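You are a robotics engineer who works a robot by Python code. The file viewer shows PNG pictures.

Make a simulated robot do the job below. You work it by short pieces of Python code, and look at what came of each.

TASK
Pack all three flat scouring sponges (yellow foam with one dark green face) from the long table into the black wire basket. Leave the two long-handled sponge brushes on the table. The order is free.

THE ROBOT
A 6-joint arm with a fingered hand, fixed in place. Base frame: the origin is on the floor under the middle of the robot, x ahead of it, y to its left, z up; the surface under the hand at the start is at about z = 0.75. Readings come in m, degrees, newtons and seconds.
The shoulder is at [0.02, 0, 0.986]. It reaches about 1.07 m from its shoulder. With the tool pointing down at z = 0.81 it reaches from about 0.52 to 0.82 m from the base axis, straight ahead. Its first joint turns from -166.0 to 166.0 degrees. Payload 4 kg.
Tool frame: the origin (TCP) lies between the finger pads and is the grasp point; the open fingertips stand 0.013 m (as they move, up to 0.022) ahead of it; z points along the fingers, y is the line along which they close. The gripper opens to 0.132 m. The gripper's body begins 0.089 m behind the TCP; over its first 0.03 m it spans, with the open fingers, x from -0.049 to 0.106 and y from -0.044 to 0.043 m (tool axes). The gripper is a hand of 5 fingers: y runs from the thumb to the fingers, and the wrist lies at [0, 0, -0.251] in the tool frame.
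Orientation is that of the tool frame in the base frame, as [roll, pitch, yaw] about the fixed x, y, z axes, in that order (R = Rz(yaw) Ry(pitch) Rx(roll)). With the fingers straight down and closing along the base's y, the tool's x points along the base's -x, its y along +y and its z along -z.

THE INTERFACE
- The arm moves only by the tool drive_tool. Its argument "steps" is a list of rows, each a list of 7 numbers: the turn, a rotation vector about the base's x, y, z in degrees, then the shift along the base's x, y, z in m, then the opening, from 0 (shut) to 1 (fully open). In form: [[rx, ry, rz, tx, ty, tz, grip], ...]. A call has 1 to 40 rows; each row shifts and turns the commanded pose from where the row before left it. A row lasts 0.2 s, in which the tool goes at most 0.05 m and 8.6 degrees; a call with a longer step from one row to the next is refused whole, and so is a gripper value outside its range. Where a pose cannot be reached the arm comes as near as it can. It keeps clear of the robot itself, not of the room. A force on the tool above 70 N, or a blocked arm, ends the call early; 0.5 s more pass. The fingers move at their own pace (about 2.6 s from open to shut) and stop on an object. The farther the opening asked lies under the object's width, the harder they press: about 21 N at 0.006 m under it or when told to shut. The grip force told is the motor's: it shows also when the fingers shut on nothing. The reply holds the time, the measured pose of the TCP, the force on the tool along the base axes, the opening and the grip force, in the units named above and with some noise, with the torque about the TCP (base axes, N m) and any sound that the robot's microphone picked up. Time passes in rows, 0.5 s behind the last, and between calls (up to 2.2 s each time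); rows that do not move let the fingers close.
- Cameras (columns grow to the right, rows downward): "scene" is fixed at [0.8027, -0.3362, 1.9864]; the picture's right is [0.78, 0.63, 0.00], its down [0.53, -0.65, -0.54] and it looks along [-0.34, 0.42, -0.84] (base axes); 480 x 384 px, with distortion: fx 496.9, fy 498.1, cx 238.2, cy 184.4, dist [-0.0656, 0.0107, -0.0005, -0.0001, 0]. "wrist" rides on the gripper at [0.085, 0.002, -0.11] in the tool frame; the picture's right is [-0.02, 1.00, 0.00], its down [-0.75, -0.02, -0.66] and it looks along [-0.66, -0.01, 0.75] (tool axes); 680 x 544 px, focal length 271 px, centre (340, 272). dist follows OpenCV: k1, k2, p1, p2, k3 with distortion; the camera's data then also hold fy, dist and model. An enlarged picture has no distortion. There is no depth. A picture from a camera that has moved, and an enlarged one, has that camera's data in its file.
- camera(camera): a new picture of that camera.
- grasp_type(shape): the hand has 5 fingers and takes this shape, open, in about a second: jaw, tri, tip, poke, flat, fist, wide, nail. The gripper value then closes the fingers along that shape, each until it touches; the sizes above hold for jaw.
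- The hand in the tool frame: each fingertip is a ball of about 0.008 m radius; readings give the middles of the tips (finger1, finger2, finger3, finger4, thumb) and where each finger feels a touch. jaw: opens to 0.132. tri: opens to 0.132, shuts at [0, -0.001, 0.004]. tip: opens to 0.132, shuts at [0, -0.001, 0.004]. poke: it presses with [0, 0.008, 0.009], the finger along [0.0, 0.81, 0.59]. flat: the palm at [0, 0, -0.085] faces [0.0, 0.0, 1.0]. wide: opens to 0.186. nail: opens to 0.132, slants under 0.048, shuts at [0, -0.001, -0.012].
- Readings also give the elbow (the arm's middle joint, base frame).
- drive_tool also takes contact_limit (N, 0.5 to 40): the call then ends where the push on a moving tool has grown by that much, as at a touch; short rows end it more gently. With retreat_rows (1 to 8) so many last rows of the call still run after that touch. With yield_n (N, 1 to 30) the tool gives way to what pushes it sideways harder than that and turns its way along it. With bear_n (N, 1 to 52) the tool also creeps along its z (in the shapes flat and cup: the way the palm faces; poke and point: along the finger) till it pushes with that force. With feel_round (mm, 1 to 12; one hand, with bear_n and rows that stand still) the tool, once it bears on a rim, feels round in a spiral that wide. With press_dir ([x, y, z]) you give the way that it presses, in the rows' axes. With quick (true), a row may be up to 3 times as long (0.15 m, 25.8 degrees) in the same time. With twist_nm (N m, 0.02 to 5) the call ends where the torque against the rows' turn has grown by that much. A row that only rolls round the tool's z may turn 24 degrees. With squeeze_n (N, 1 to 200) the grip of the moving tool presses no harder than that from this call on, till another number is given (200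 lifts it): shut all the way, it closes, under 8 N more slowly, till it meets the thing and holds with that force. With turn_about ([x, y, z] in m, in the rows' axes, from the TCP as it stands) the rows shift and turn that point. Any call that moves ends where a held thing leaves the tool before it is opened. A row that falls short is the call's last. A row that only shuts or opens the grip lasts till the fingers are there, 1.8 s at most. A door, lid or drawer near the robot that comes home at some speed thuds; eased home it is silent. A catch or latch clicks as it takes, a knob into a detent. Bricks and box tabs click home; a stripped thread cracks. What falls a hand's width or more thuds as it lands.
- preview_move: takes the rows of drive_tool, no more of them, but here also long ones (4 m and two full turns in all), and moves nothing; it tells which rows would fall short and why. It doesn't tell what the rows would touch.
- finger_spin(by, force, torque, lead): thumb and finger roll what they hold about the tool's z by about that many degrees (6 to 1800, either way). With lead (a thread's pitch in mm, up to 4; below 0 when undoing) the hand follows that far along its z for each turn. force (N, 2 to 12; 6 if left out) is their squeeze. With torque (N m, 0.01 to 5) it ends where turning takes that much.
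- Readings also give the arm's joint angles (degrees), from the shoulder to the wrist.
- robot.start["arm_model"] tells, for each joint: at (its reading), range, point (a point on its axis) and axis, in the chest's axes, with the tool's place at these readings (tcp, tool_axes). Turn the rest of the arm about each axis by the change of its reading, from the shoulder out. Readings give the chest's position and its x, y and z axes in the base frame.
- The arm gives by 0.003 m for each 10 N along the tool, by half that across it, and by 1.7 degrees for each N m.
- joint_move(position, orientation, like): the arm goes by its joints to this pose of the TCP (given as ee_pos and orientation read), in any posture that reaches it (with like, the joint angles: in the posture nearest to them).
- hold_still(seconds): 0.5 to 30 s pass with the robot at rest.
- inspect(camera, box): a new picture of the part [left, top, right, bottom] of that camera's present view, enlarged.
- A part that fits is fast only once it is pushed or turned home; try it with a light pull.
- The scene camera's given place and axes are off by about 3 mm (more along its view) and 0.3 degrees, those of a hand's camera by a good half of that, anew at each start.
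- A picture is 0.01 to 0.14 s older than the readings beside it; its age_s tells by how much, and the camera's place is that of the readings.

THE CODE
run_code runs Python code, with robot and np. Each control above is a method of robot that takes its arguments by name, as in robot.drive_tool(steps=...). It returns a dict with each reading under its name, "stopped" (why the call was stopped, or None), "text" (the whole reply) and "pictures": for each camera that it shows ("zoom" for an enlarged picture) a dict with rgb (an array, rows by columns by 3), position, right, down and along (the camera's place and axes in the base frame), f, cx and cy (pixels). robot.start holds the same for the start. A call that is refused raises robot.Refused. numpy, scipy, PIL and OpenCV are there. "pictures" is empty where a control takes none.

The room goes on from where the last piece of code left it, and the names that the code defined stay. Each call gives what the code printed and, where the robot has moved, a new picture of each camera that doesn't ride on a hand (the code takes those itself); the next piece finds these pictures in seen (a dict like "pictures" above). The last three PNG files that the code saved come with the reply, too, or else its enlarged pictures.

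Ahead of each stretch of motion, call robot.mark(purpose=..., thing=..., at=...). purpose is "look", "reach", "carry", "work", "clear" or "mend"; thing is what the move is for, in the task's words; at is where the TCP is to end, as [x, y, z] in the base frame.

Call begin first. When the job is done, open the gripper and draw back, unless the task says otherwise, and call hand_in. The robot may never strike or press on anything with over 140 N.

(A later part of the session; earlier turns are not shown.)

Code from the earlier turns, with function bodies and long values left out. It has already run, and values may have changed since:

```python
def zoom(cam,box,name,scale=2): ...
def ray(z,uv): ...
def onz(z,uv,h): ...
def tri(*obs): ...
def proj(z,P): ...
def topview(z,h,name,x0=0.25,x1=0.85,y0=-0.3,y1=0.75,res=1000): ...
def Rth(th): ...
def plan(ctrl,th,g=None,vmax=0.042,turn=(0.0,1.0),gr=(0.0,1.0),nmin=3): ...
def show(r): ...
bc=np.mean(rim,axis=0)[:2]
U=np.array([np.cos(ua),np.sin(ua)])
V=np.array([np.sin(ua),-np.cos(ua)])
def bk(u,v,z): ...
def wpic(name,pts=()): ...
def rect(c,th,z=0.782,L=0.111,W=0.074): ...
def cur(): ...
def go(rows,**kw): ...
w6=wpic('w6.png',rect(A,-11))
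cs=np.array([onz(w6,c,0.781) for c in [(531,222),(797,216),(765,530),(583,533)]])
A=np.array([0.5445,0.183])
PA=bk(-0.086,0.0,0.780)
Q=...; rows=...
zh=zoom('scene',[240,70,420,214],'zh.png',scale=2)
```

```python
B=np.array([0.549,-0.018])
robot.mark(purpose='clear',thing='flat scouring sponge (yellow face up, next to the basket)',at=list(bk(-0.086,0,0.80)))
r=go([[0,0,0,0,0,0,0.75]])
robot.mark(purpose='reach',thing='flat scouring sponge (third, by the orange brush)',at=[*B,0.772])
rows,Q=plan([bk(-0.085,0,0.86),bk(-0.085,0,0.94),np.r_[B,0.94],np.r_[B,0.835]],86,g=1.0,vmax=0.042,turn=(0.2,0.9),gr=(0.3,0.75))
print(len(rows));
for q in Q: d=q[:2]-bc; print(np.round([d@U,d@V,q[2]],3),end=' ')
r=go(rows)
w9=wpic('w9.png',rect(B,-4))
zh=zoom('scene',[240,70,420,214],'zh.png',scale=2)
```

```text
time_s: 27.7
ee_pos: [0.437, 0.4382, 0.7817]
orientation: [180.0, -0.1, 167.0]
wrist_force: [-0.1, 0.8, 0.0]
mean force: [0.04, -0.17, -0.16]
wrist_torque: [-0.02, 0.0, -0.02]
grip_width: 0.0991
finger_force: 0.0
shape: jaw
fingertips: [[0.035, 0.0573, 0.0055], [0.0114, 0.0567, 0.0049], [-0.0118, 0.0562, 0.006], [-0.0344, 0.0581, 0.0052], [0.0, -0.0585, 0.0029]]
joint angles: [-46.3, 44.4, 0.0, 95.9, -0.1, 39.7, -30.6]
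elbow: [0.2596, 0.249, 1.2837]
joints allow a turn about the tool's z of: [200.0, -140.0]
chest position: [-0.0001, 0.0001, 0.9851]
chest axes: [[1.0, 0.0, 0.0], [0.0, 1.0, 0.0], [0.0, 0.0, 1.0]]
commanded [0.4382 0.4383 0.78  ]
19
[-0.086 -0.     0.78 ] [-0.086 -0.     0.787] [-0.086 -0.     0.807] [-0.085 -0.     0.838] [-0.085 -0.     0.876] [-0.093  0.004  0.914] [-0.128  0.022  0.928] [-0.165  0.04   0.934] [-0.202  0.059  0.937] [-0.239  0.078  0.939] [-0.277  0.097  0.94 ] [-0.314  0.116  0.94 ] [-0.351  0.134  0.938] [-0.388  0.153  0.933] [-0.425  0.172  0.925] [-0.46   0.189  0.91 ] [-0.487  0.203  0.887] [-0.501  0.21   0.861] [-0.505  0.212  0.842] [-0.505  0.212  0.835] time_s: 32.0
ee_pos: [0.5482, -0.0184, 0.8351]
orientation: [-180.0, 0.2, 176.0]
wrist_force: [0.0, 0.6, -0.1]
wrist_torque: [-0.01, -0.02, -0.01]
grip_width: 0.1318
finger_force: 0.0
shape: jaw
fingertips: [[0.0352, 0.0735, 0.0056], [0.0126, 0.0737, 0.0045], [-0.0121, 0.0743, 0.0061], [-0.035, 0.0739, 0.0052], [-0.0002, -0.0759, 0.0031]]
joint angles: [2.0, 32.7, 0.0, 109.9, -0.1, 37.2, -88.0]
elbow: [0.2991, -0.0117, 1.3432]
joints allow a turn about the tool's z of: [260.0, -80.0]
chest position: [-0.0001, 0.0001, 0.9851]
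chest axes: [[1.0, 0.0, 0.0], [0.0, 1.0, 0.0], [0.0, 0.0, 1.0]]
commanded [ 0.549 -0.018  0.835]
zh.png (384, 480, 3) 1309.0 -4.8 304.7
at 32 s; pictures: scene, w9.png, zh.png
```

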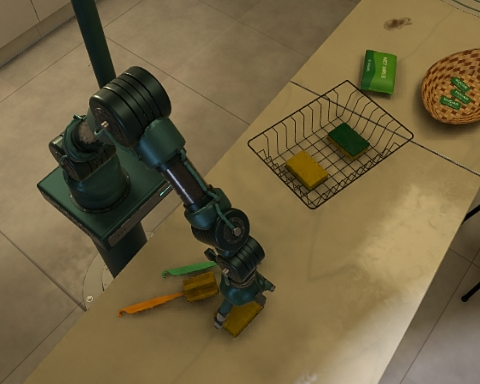

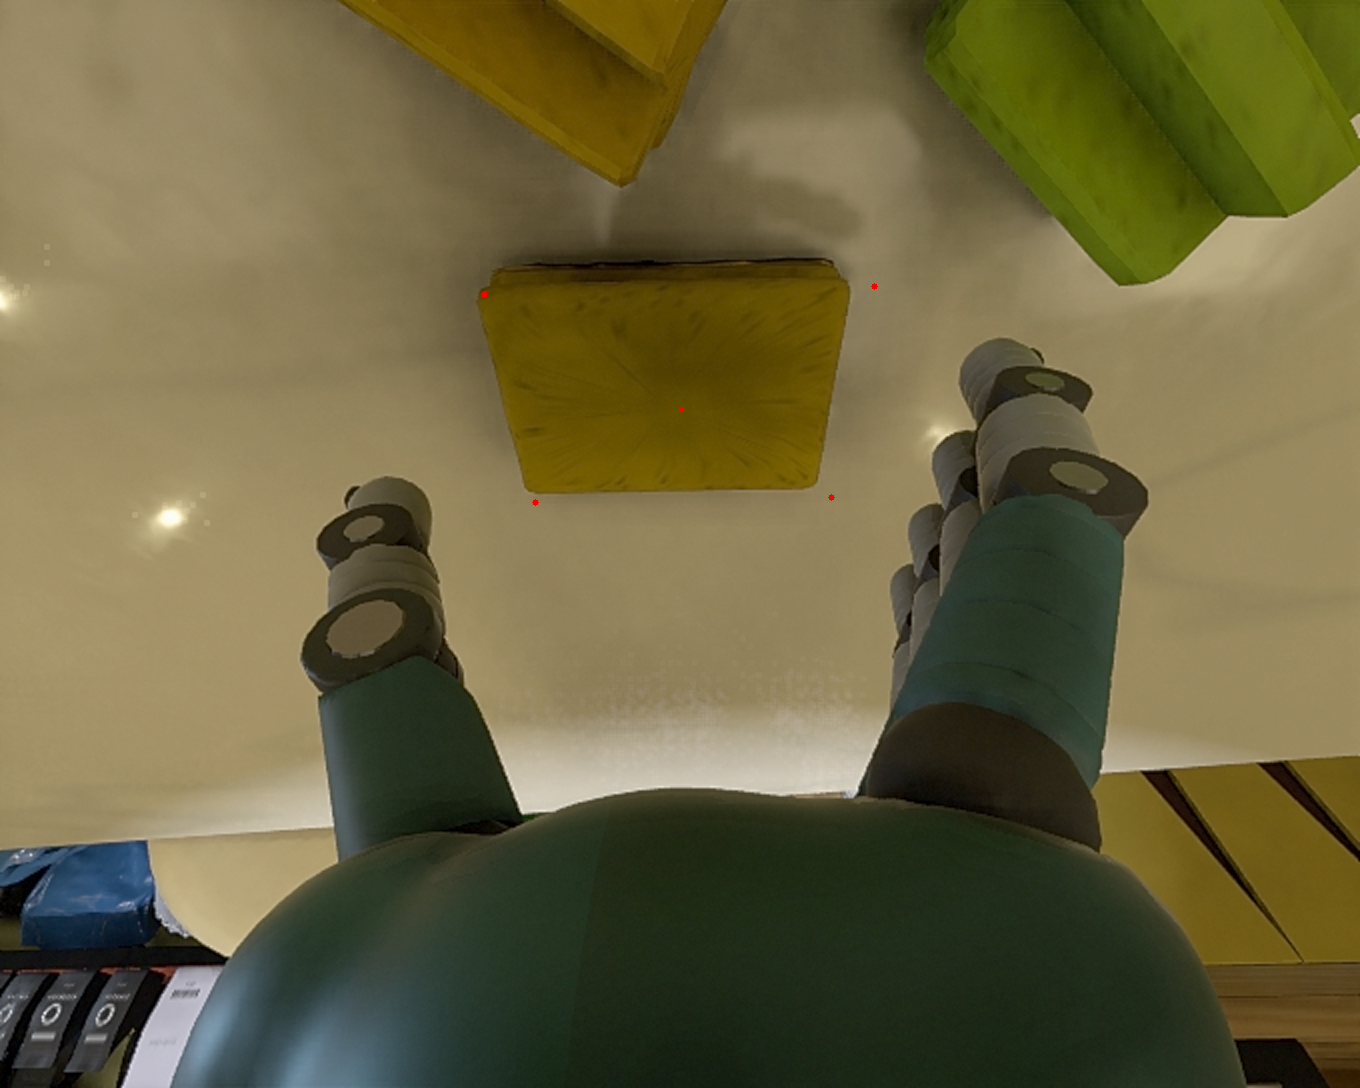

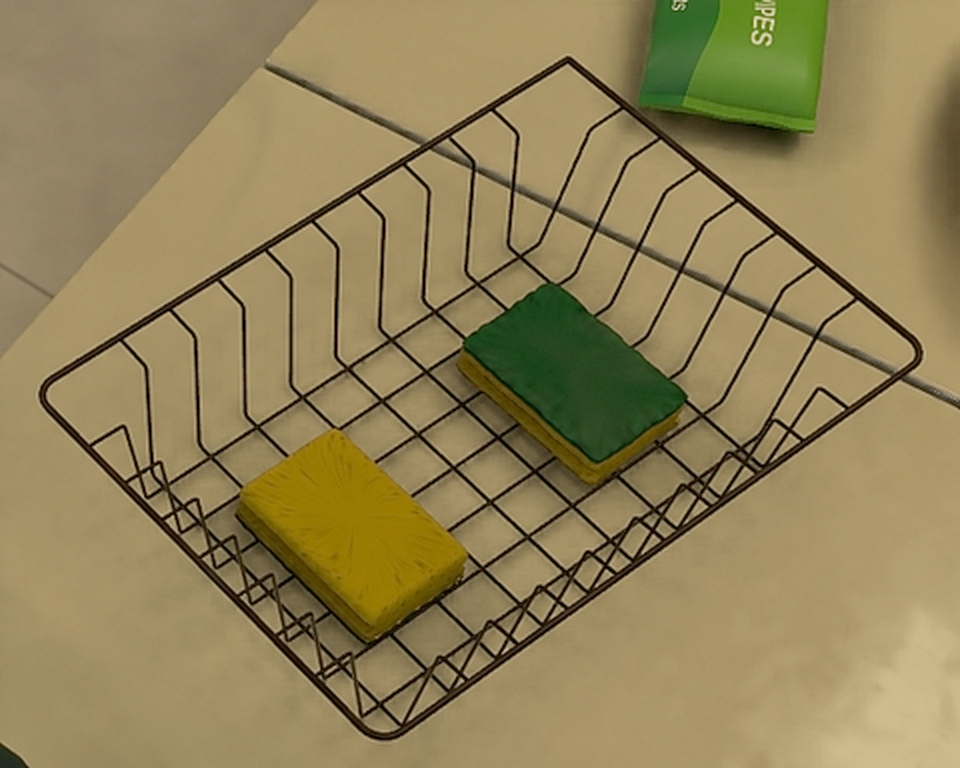

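```python
cs=np.array([onz(w9,c,0.781) for c in [(476,290),(851,280),(818,488),(526,494)]]);print(cs,cs.mean(0))
print([np.round([(onz(zh,c,0.787)[:2]-bc)@U,(onz(zh,c,0.787)[:2]-bc)@V],3) for c in [(237,491),(335,425),(469,551),(370,622)]])
B=np.array([0.5475,-0.0195])
robot.mark(purpose='reach',thing='flat scouring sponge (third, by the orange brush)',at=[*B,0.772])
rows,Q=plan([np.r_[B,0.80],np.r_[B,0.772]],86,vmax=0.022)
rows+= [[0,0,0,0,0,0,0.71]]
r=go(rows)
w10=wpic('w10.png')
```

```text
[[ 0.5072 -0.0732  0.781 ]
 [ 0.5141  0.0335  0.781 ]
 [ 0.5858  0.0297  0.781 ]
 [ 0.5788 -0.0788  0.781 ]] [ 0.5465 -0.0222  0.781 ]
[array([-0.124, -0.056]), array([-0.05 , -0.056]), array([-0.049,  0.054]), array([-0.124,  0.055])]
time_s: 34.9
ee_pos: [0.5467, -0.0191, 0.7731]
orientation: [-180.0, 0.2, 176.0]
wrist_force: [-0.1, -0.1, 1.1]
wrist_torque: [-0.05, 0.03, 0.02]
grip_width: 0.0893
finger_force: 4.2
shape: jaw
fingertips: [[0.0356, 0.0483, 0.0062], [0.0118, 0.0506, 0.0049], [-0.0117, 0.0507, 0.0064], [-0.0353, 0.0491, 0.0059], [-0.0003, -0.0571, 0.0037]]
joint angles: [2.1, 38.6, 0.0, 111.8, 0.0, 29.5, -88.1]
elbow: [0.3341, -0.0089, 1.3162]
joints allow a turn about the tool's z of: [260.0, -80.0]
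chest position: [-0.0001, 0.0001, 0.9851]
chest axes: [[1.0, 0.0, 0.0], [0.0, 1.0, 0.0], [0.0, 0.0, 1.0]]
commanded [ 0.5475 -0.0195  0.772 ]
at 35 s; pictures: scene, w10.png
```

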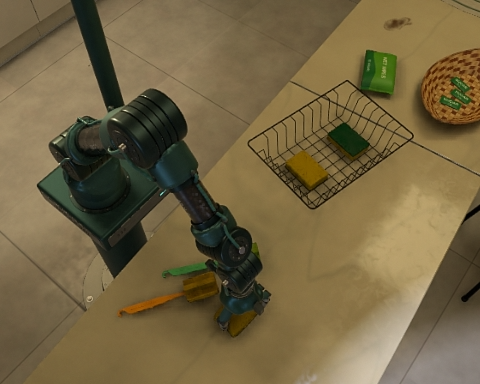

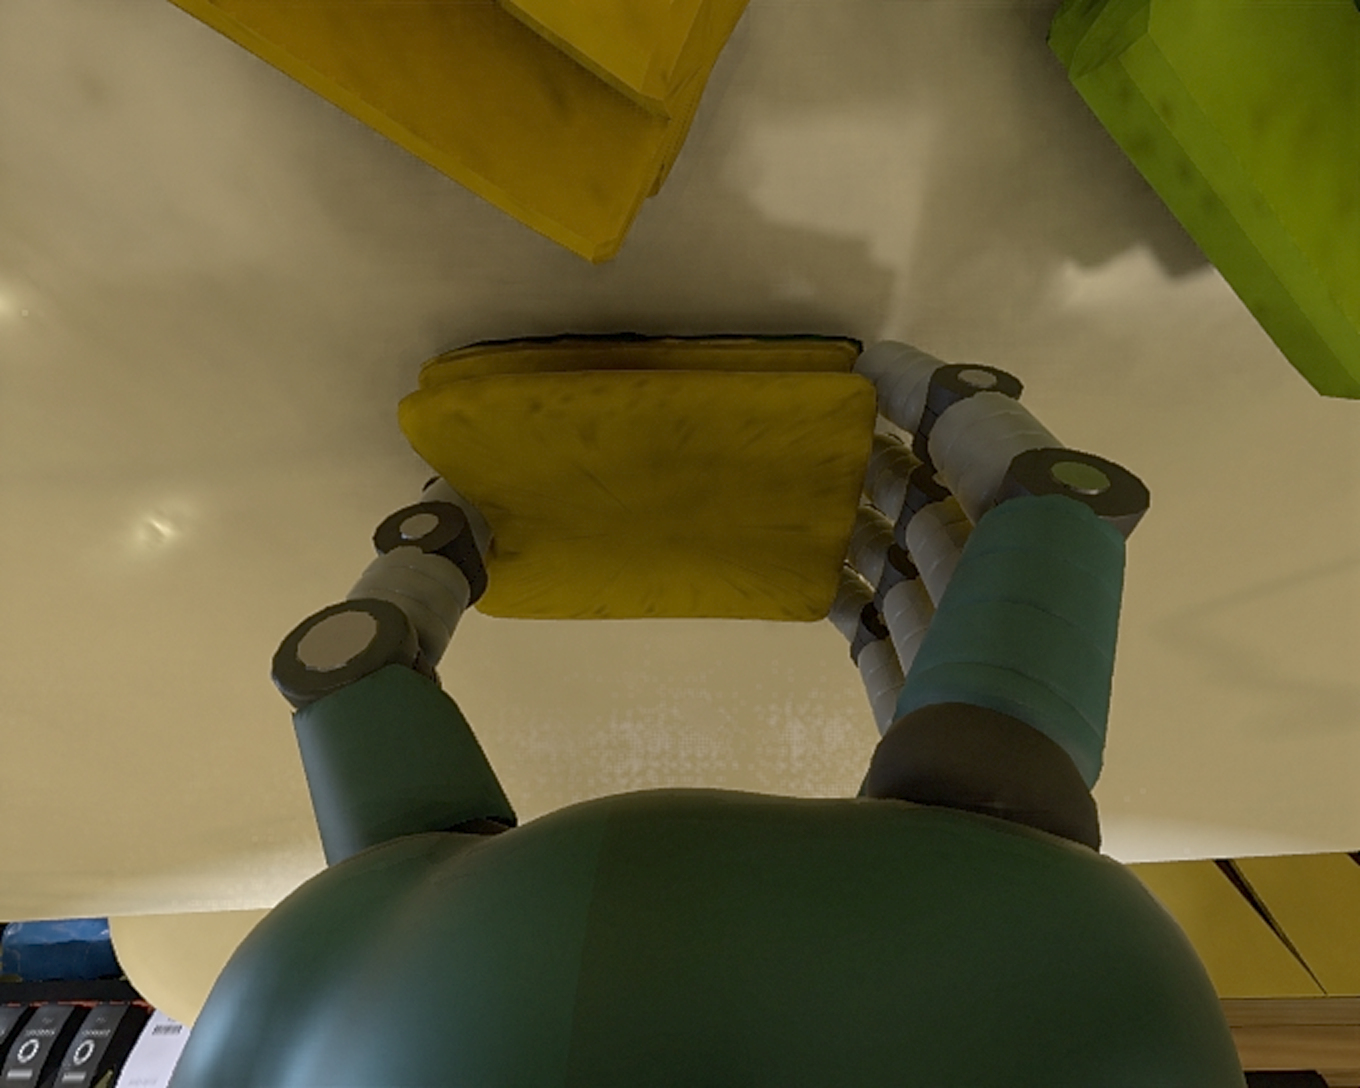

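```python
PB=bk(0.0,0.0,0.780)
robot.mark(purpose='carry',thing='flat scouring sponge (third, by the orange brush)',at=list(PB))
rows,Q=plan([np.r_[B,0.84],np.r_[B,0.945],bk(0,0,0.955),bk(0,0,0.86),PB],-13.2,vmax=0.04,turn=(0.15,0.8))
print(len(rows));
for q in Q: d=q[:2]-bc; print(np.round([d@U,d@V,q[2]],3),end=' ')
r=go(rows)
w11=wpic('w11.png')
zh=zoom('scene',[240,70,420,214],'zh.png',scale=2)
```

```text
29
[-0.507  0.211  0.772] [-0.507  0.211  0.776] [-0.507  0.211  0.787] [-0.507  0.211  0.805] [-0.507  0.211  0.829] [-0.507  0.211  0.858] [-0.507  0.211  0.89 ] [-0.49   0.204  0.917] [-0.46   0.191  0.929] [-0.428  0.178  0.936] [-0.396  0.165  0.941] [-0.364  0.152  0.945] [-0.332  0.138  0.947] [-0.3    0.125  0.949] [-0.268  0.112  0.95 ] [-0.236  0.098  0.95 ] [-0.204  0.085  0.95 ] [-0.171  0.071  0.95 ] [-0.139  0.058  0.949] [-0.107  0.045  0.947] [-0.075  0.031  0.944] [-0.043  0.018  0.938] [-0.013  0.005  0.926] [0.    0.    0.898] [0.    0.    0.866] [0.    0.    0.837] [0.    0.    0.813] [-0.    -0.     0.795] [0.    0.    0.784] [0.   0.   0.78] time_s: 41.2
ee_pos: [0.4561, 0.5208, 0.7808]
orientation: [179.9, 0.1, 77.2]
wrist_force: [0.6, 0.5, 0.8]
wrist_torque: [-0.01, 0.0, 0.02]
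grip_width: 0.0852
finger_force: 0.9
shape: jaw
fingertips: [[0.0351, 0.048, 0.0046], [0.0117, 0.0494, 0.0047], [-0.0124, 0.05, 0.0048], [-0.0344, 0.0467, 0.0058], [0.0, -0.0609, 0.0034]]
joint angles: [-50.1, 51.9, 0.0, 78.9, 0.2, 49.3, 62.8]
elbow: [0.2647, 0.2953, 1.2361]
joints allow a turn about the tool's z of: [110.0, -230.0]
chest position: [-0.0001, 0.0001, 0.9851]
chest axes: [[1.0, 0.0, 0.0], [0.0, 1.0, 0.0], [0.0, 0.0, 1.0]]
commanded [0.4579 0.5221 0.78  ]
zh.png (384, 480, 3) 1309.0 -4.8 304.7
at 41 s; pictures: scene, w11.png, zh.png
```

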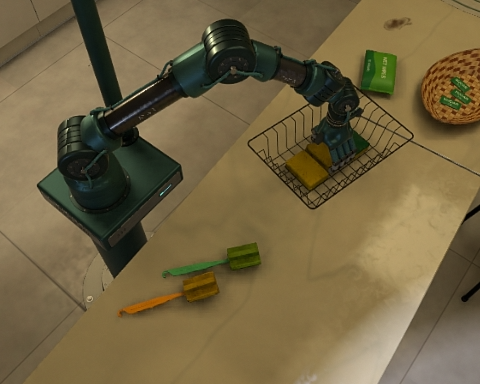

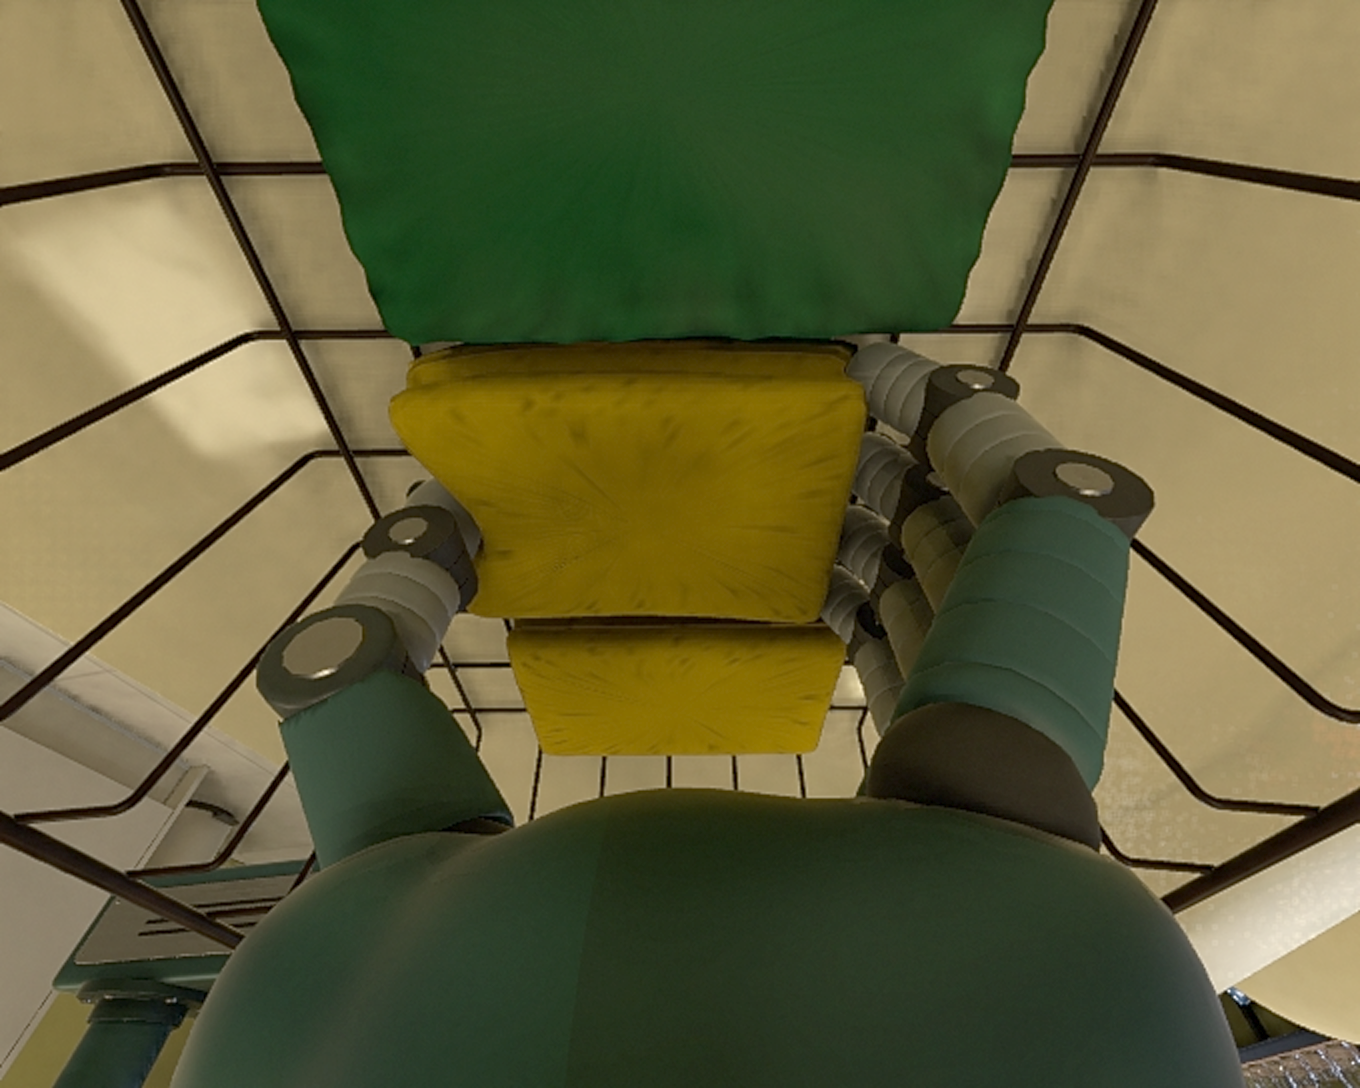

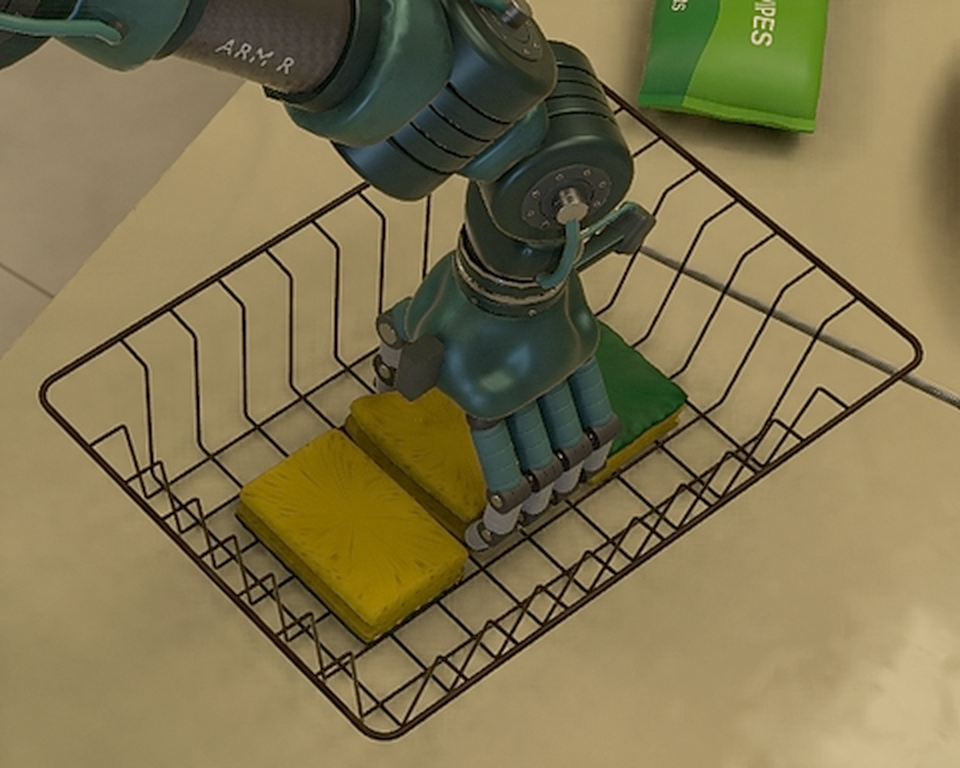

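```python
E=bk(0,0,1.0)
robot.mark(purpose='clear',thing='flat scouring sponge (third) in the black wire basket',at=list(E))
r=go([[0,0,0,0,0,0,1.0]])
rows,Q=plan([E],-13.2,vmax=0.04)
r=go(rows)
w12=wpic('w12.png')
zh=zoom('scene',[240,70,420,214],'zh.png',scale=2)
zi=zoom('scene',[175,240,300,340],'zi.png')
```

```text
time_s: 42.2
ee_pos: [0.4561, 0.5208, 0.7805]
orientation: [179.9, 0.1, 77.2]
wrist_force: [0.3, -0.4, 0.0]
mean force: [-0.04, -0.2, 0.72]
wrist_torque: [0.04, -0.05, -0.01]
grip_width: 0.1311
finger_force: 0.1
shape: jaw
fingertips: [[0.0346, 0.0735, 0.0062], [0.0115, 0.0736, 0.0058], [-0.012, 0.0736, 0.0064], [-0.0356, 0.0733, 0.0064], [0.0004, -0.074, 0.0033]]
joint angles: [-50.1, 51.9, 0.0, 78.9, 0.3, 49.2, 62.8]
elbow: [0.2647, 0.2953, 1.2361]
joints allow a turn about the tool's z of: [110.0, -230.0]
chest position: [-0.0001, 0.0001, 0.9851]
chest axes: [[1.0, 0.0, 0.0], [0.0, 1.0, 0.0], [0.0, 0.0, 1.0]]
commanded [0.4579 0.5221 0.78  ]
time_s: 44.1
ee_pos: [0.4564, 0.5223, 1.0023]
orientation: [179.8, 0.1, 77.2]
wrist_force: [-0.2, -0.2, -0.3]
wrist_torque: [-0.03, 0.0, 0.01]
grip_width: 0.1312
finger_force: 0.1
shape: jaw
fingertips: [[0.0346, 0.0735, 0.0062], [0.012, 0.074, 0.005], [-0.012, 0.0736, 0.0064], [-0.0356, 0.0743, 0.0048], [-0.0003, -0.0758, 0.0024]]
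joint angles: [-50.3, 40.2, 0.0, 64.7, 0.7, 75.0, 62.4]
elbow: [0.2271, 0.2509, 1.3077]
joints allow a turn about the tool's z of: [110.0, -230.0]
chest position: [-0.0001, 0.0001, 0.9851]
chest axes: [[1.0, 0.0, 0.0], [0.0, 1.0, 0.0], [0.0, 0.0, 1.0]]
commanded [0.4579 0.5221 1.    ]
zh.png (384, 480, 3) 1309.0 -4.8 304.7
zi.png (384, 480, 3) 1890.3 242.5 -211.2
at 44 s; pictures: scene, w12.png, zh.png, zi.png
```

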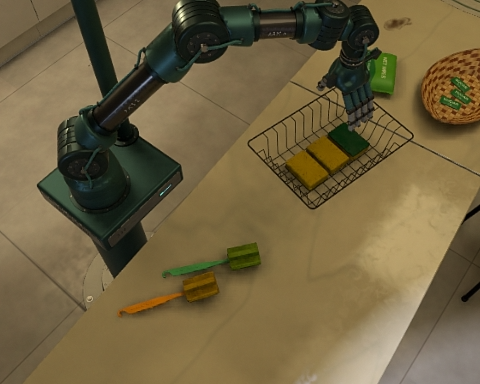

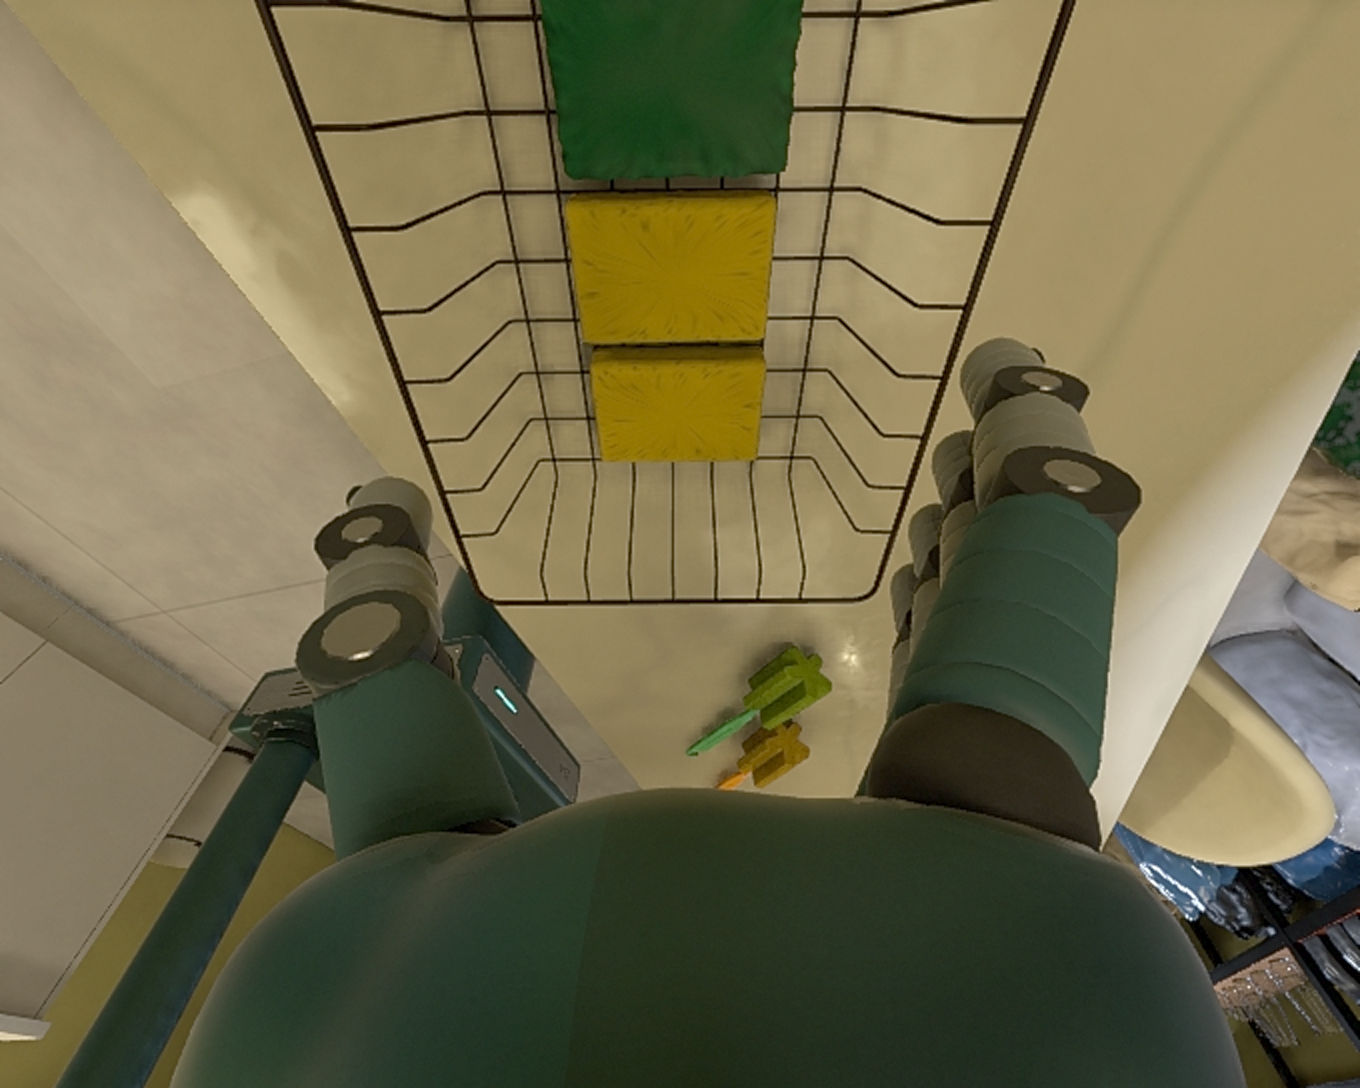

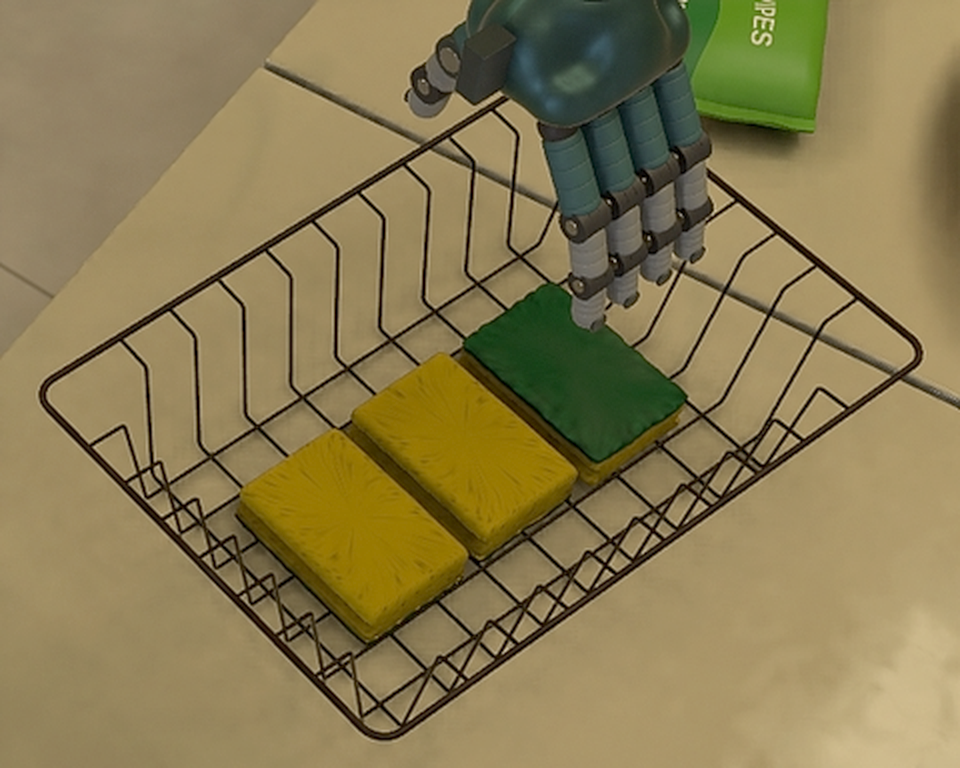

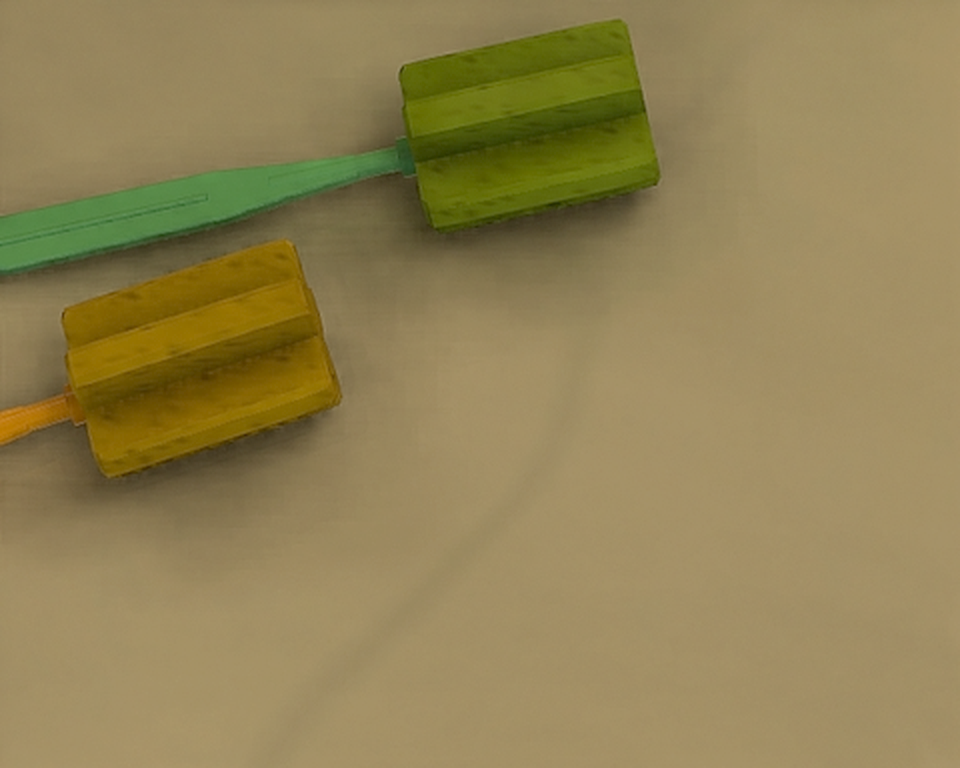

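Request:
hand_in()

```text
Handed in.
```

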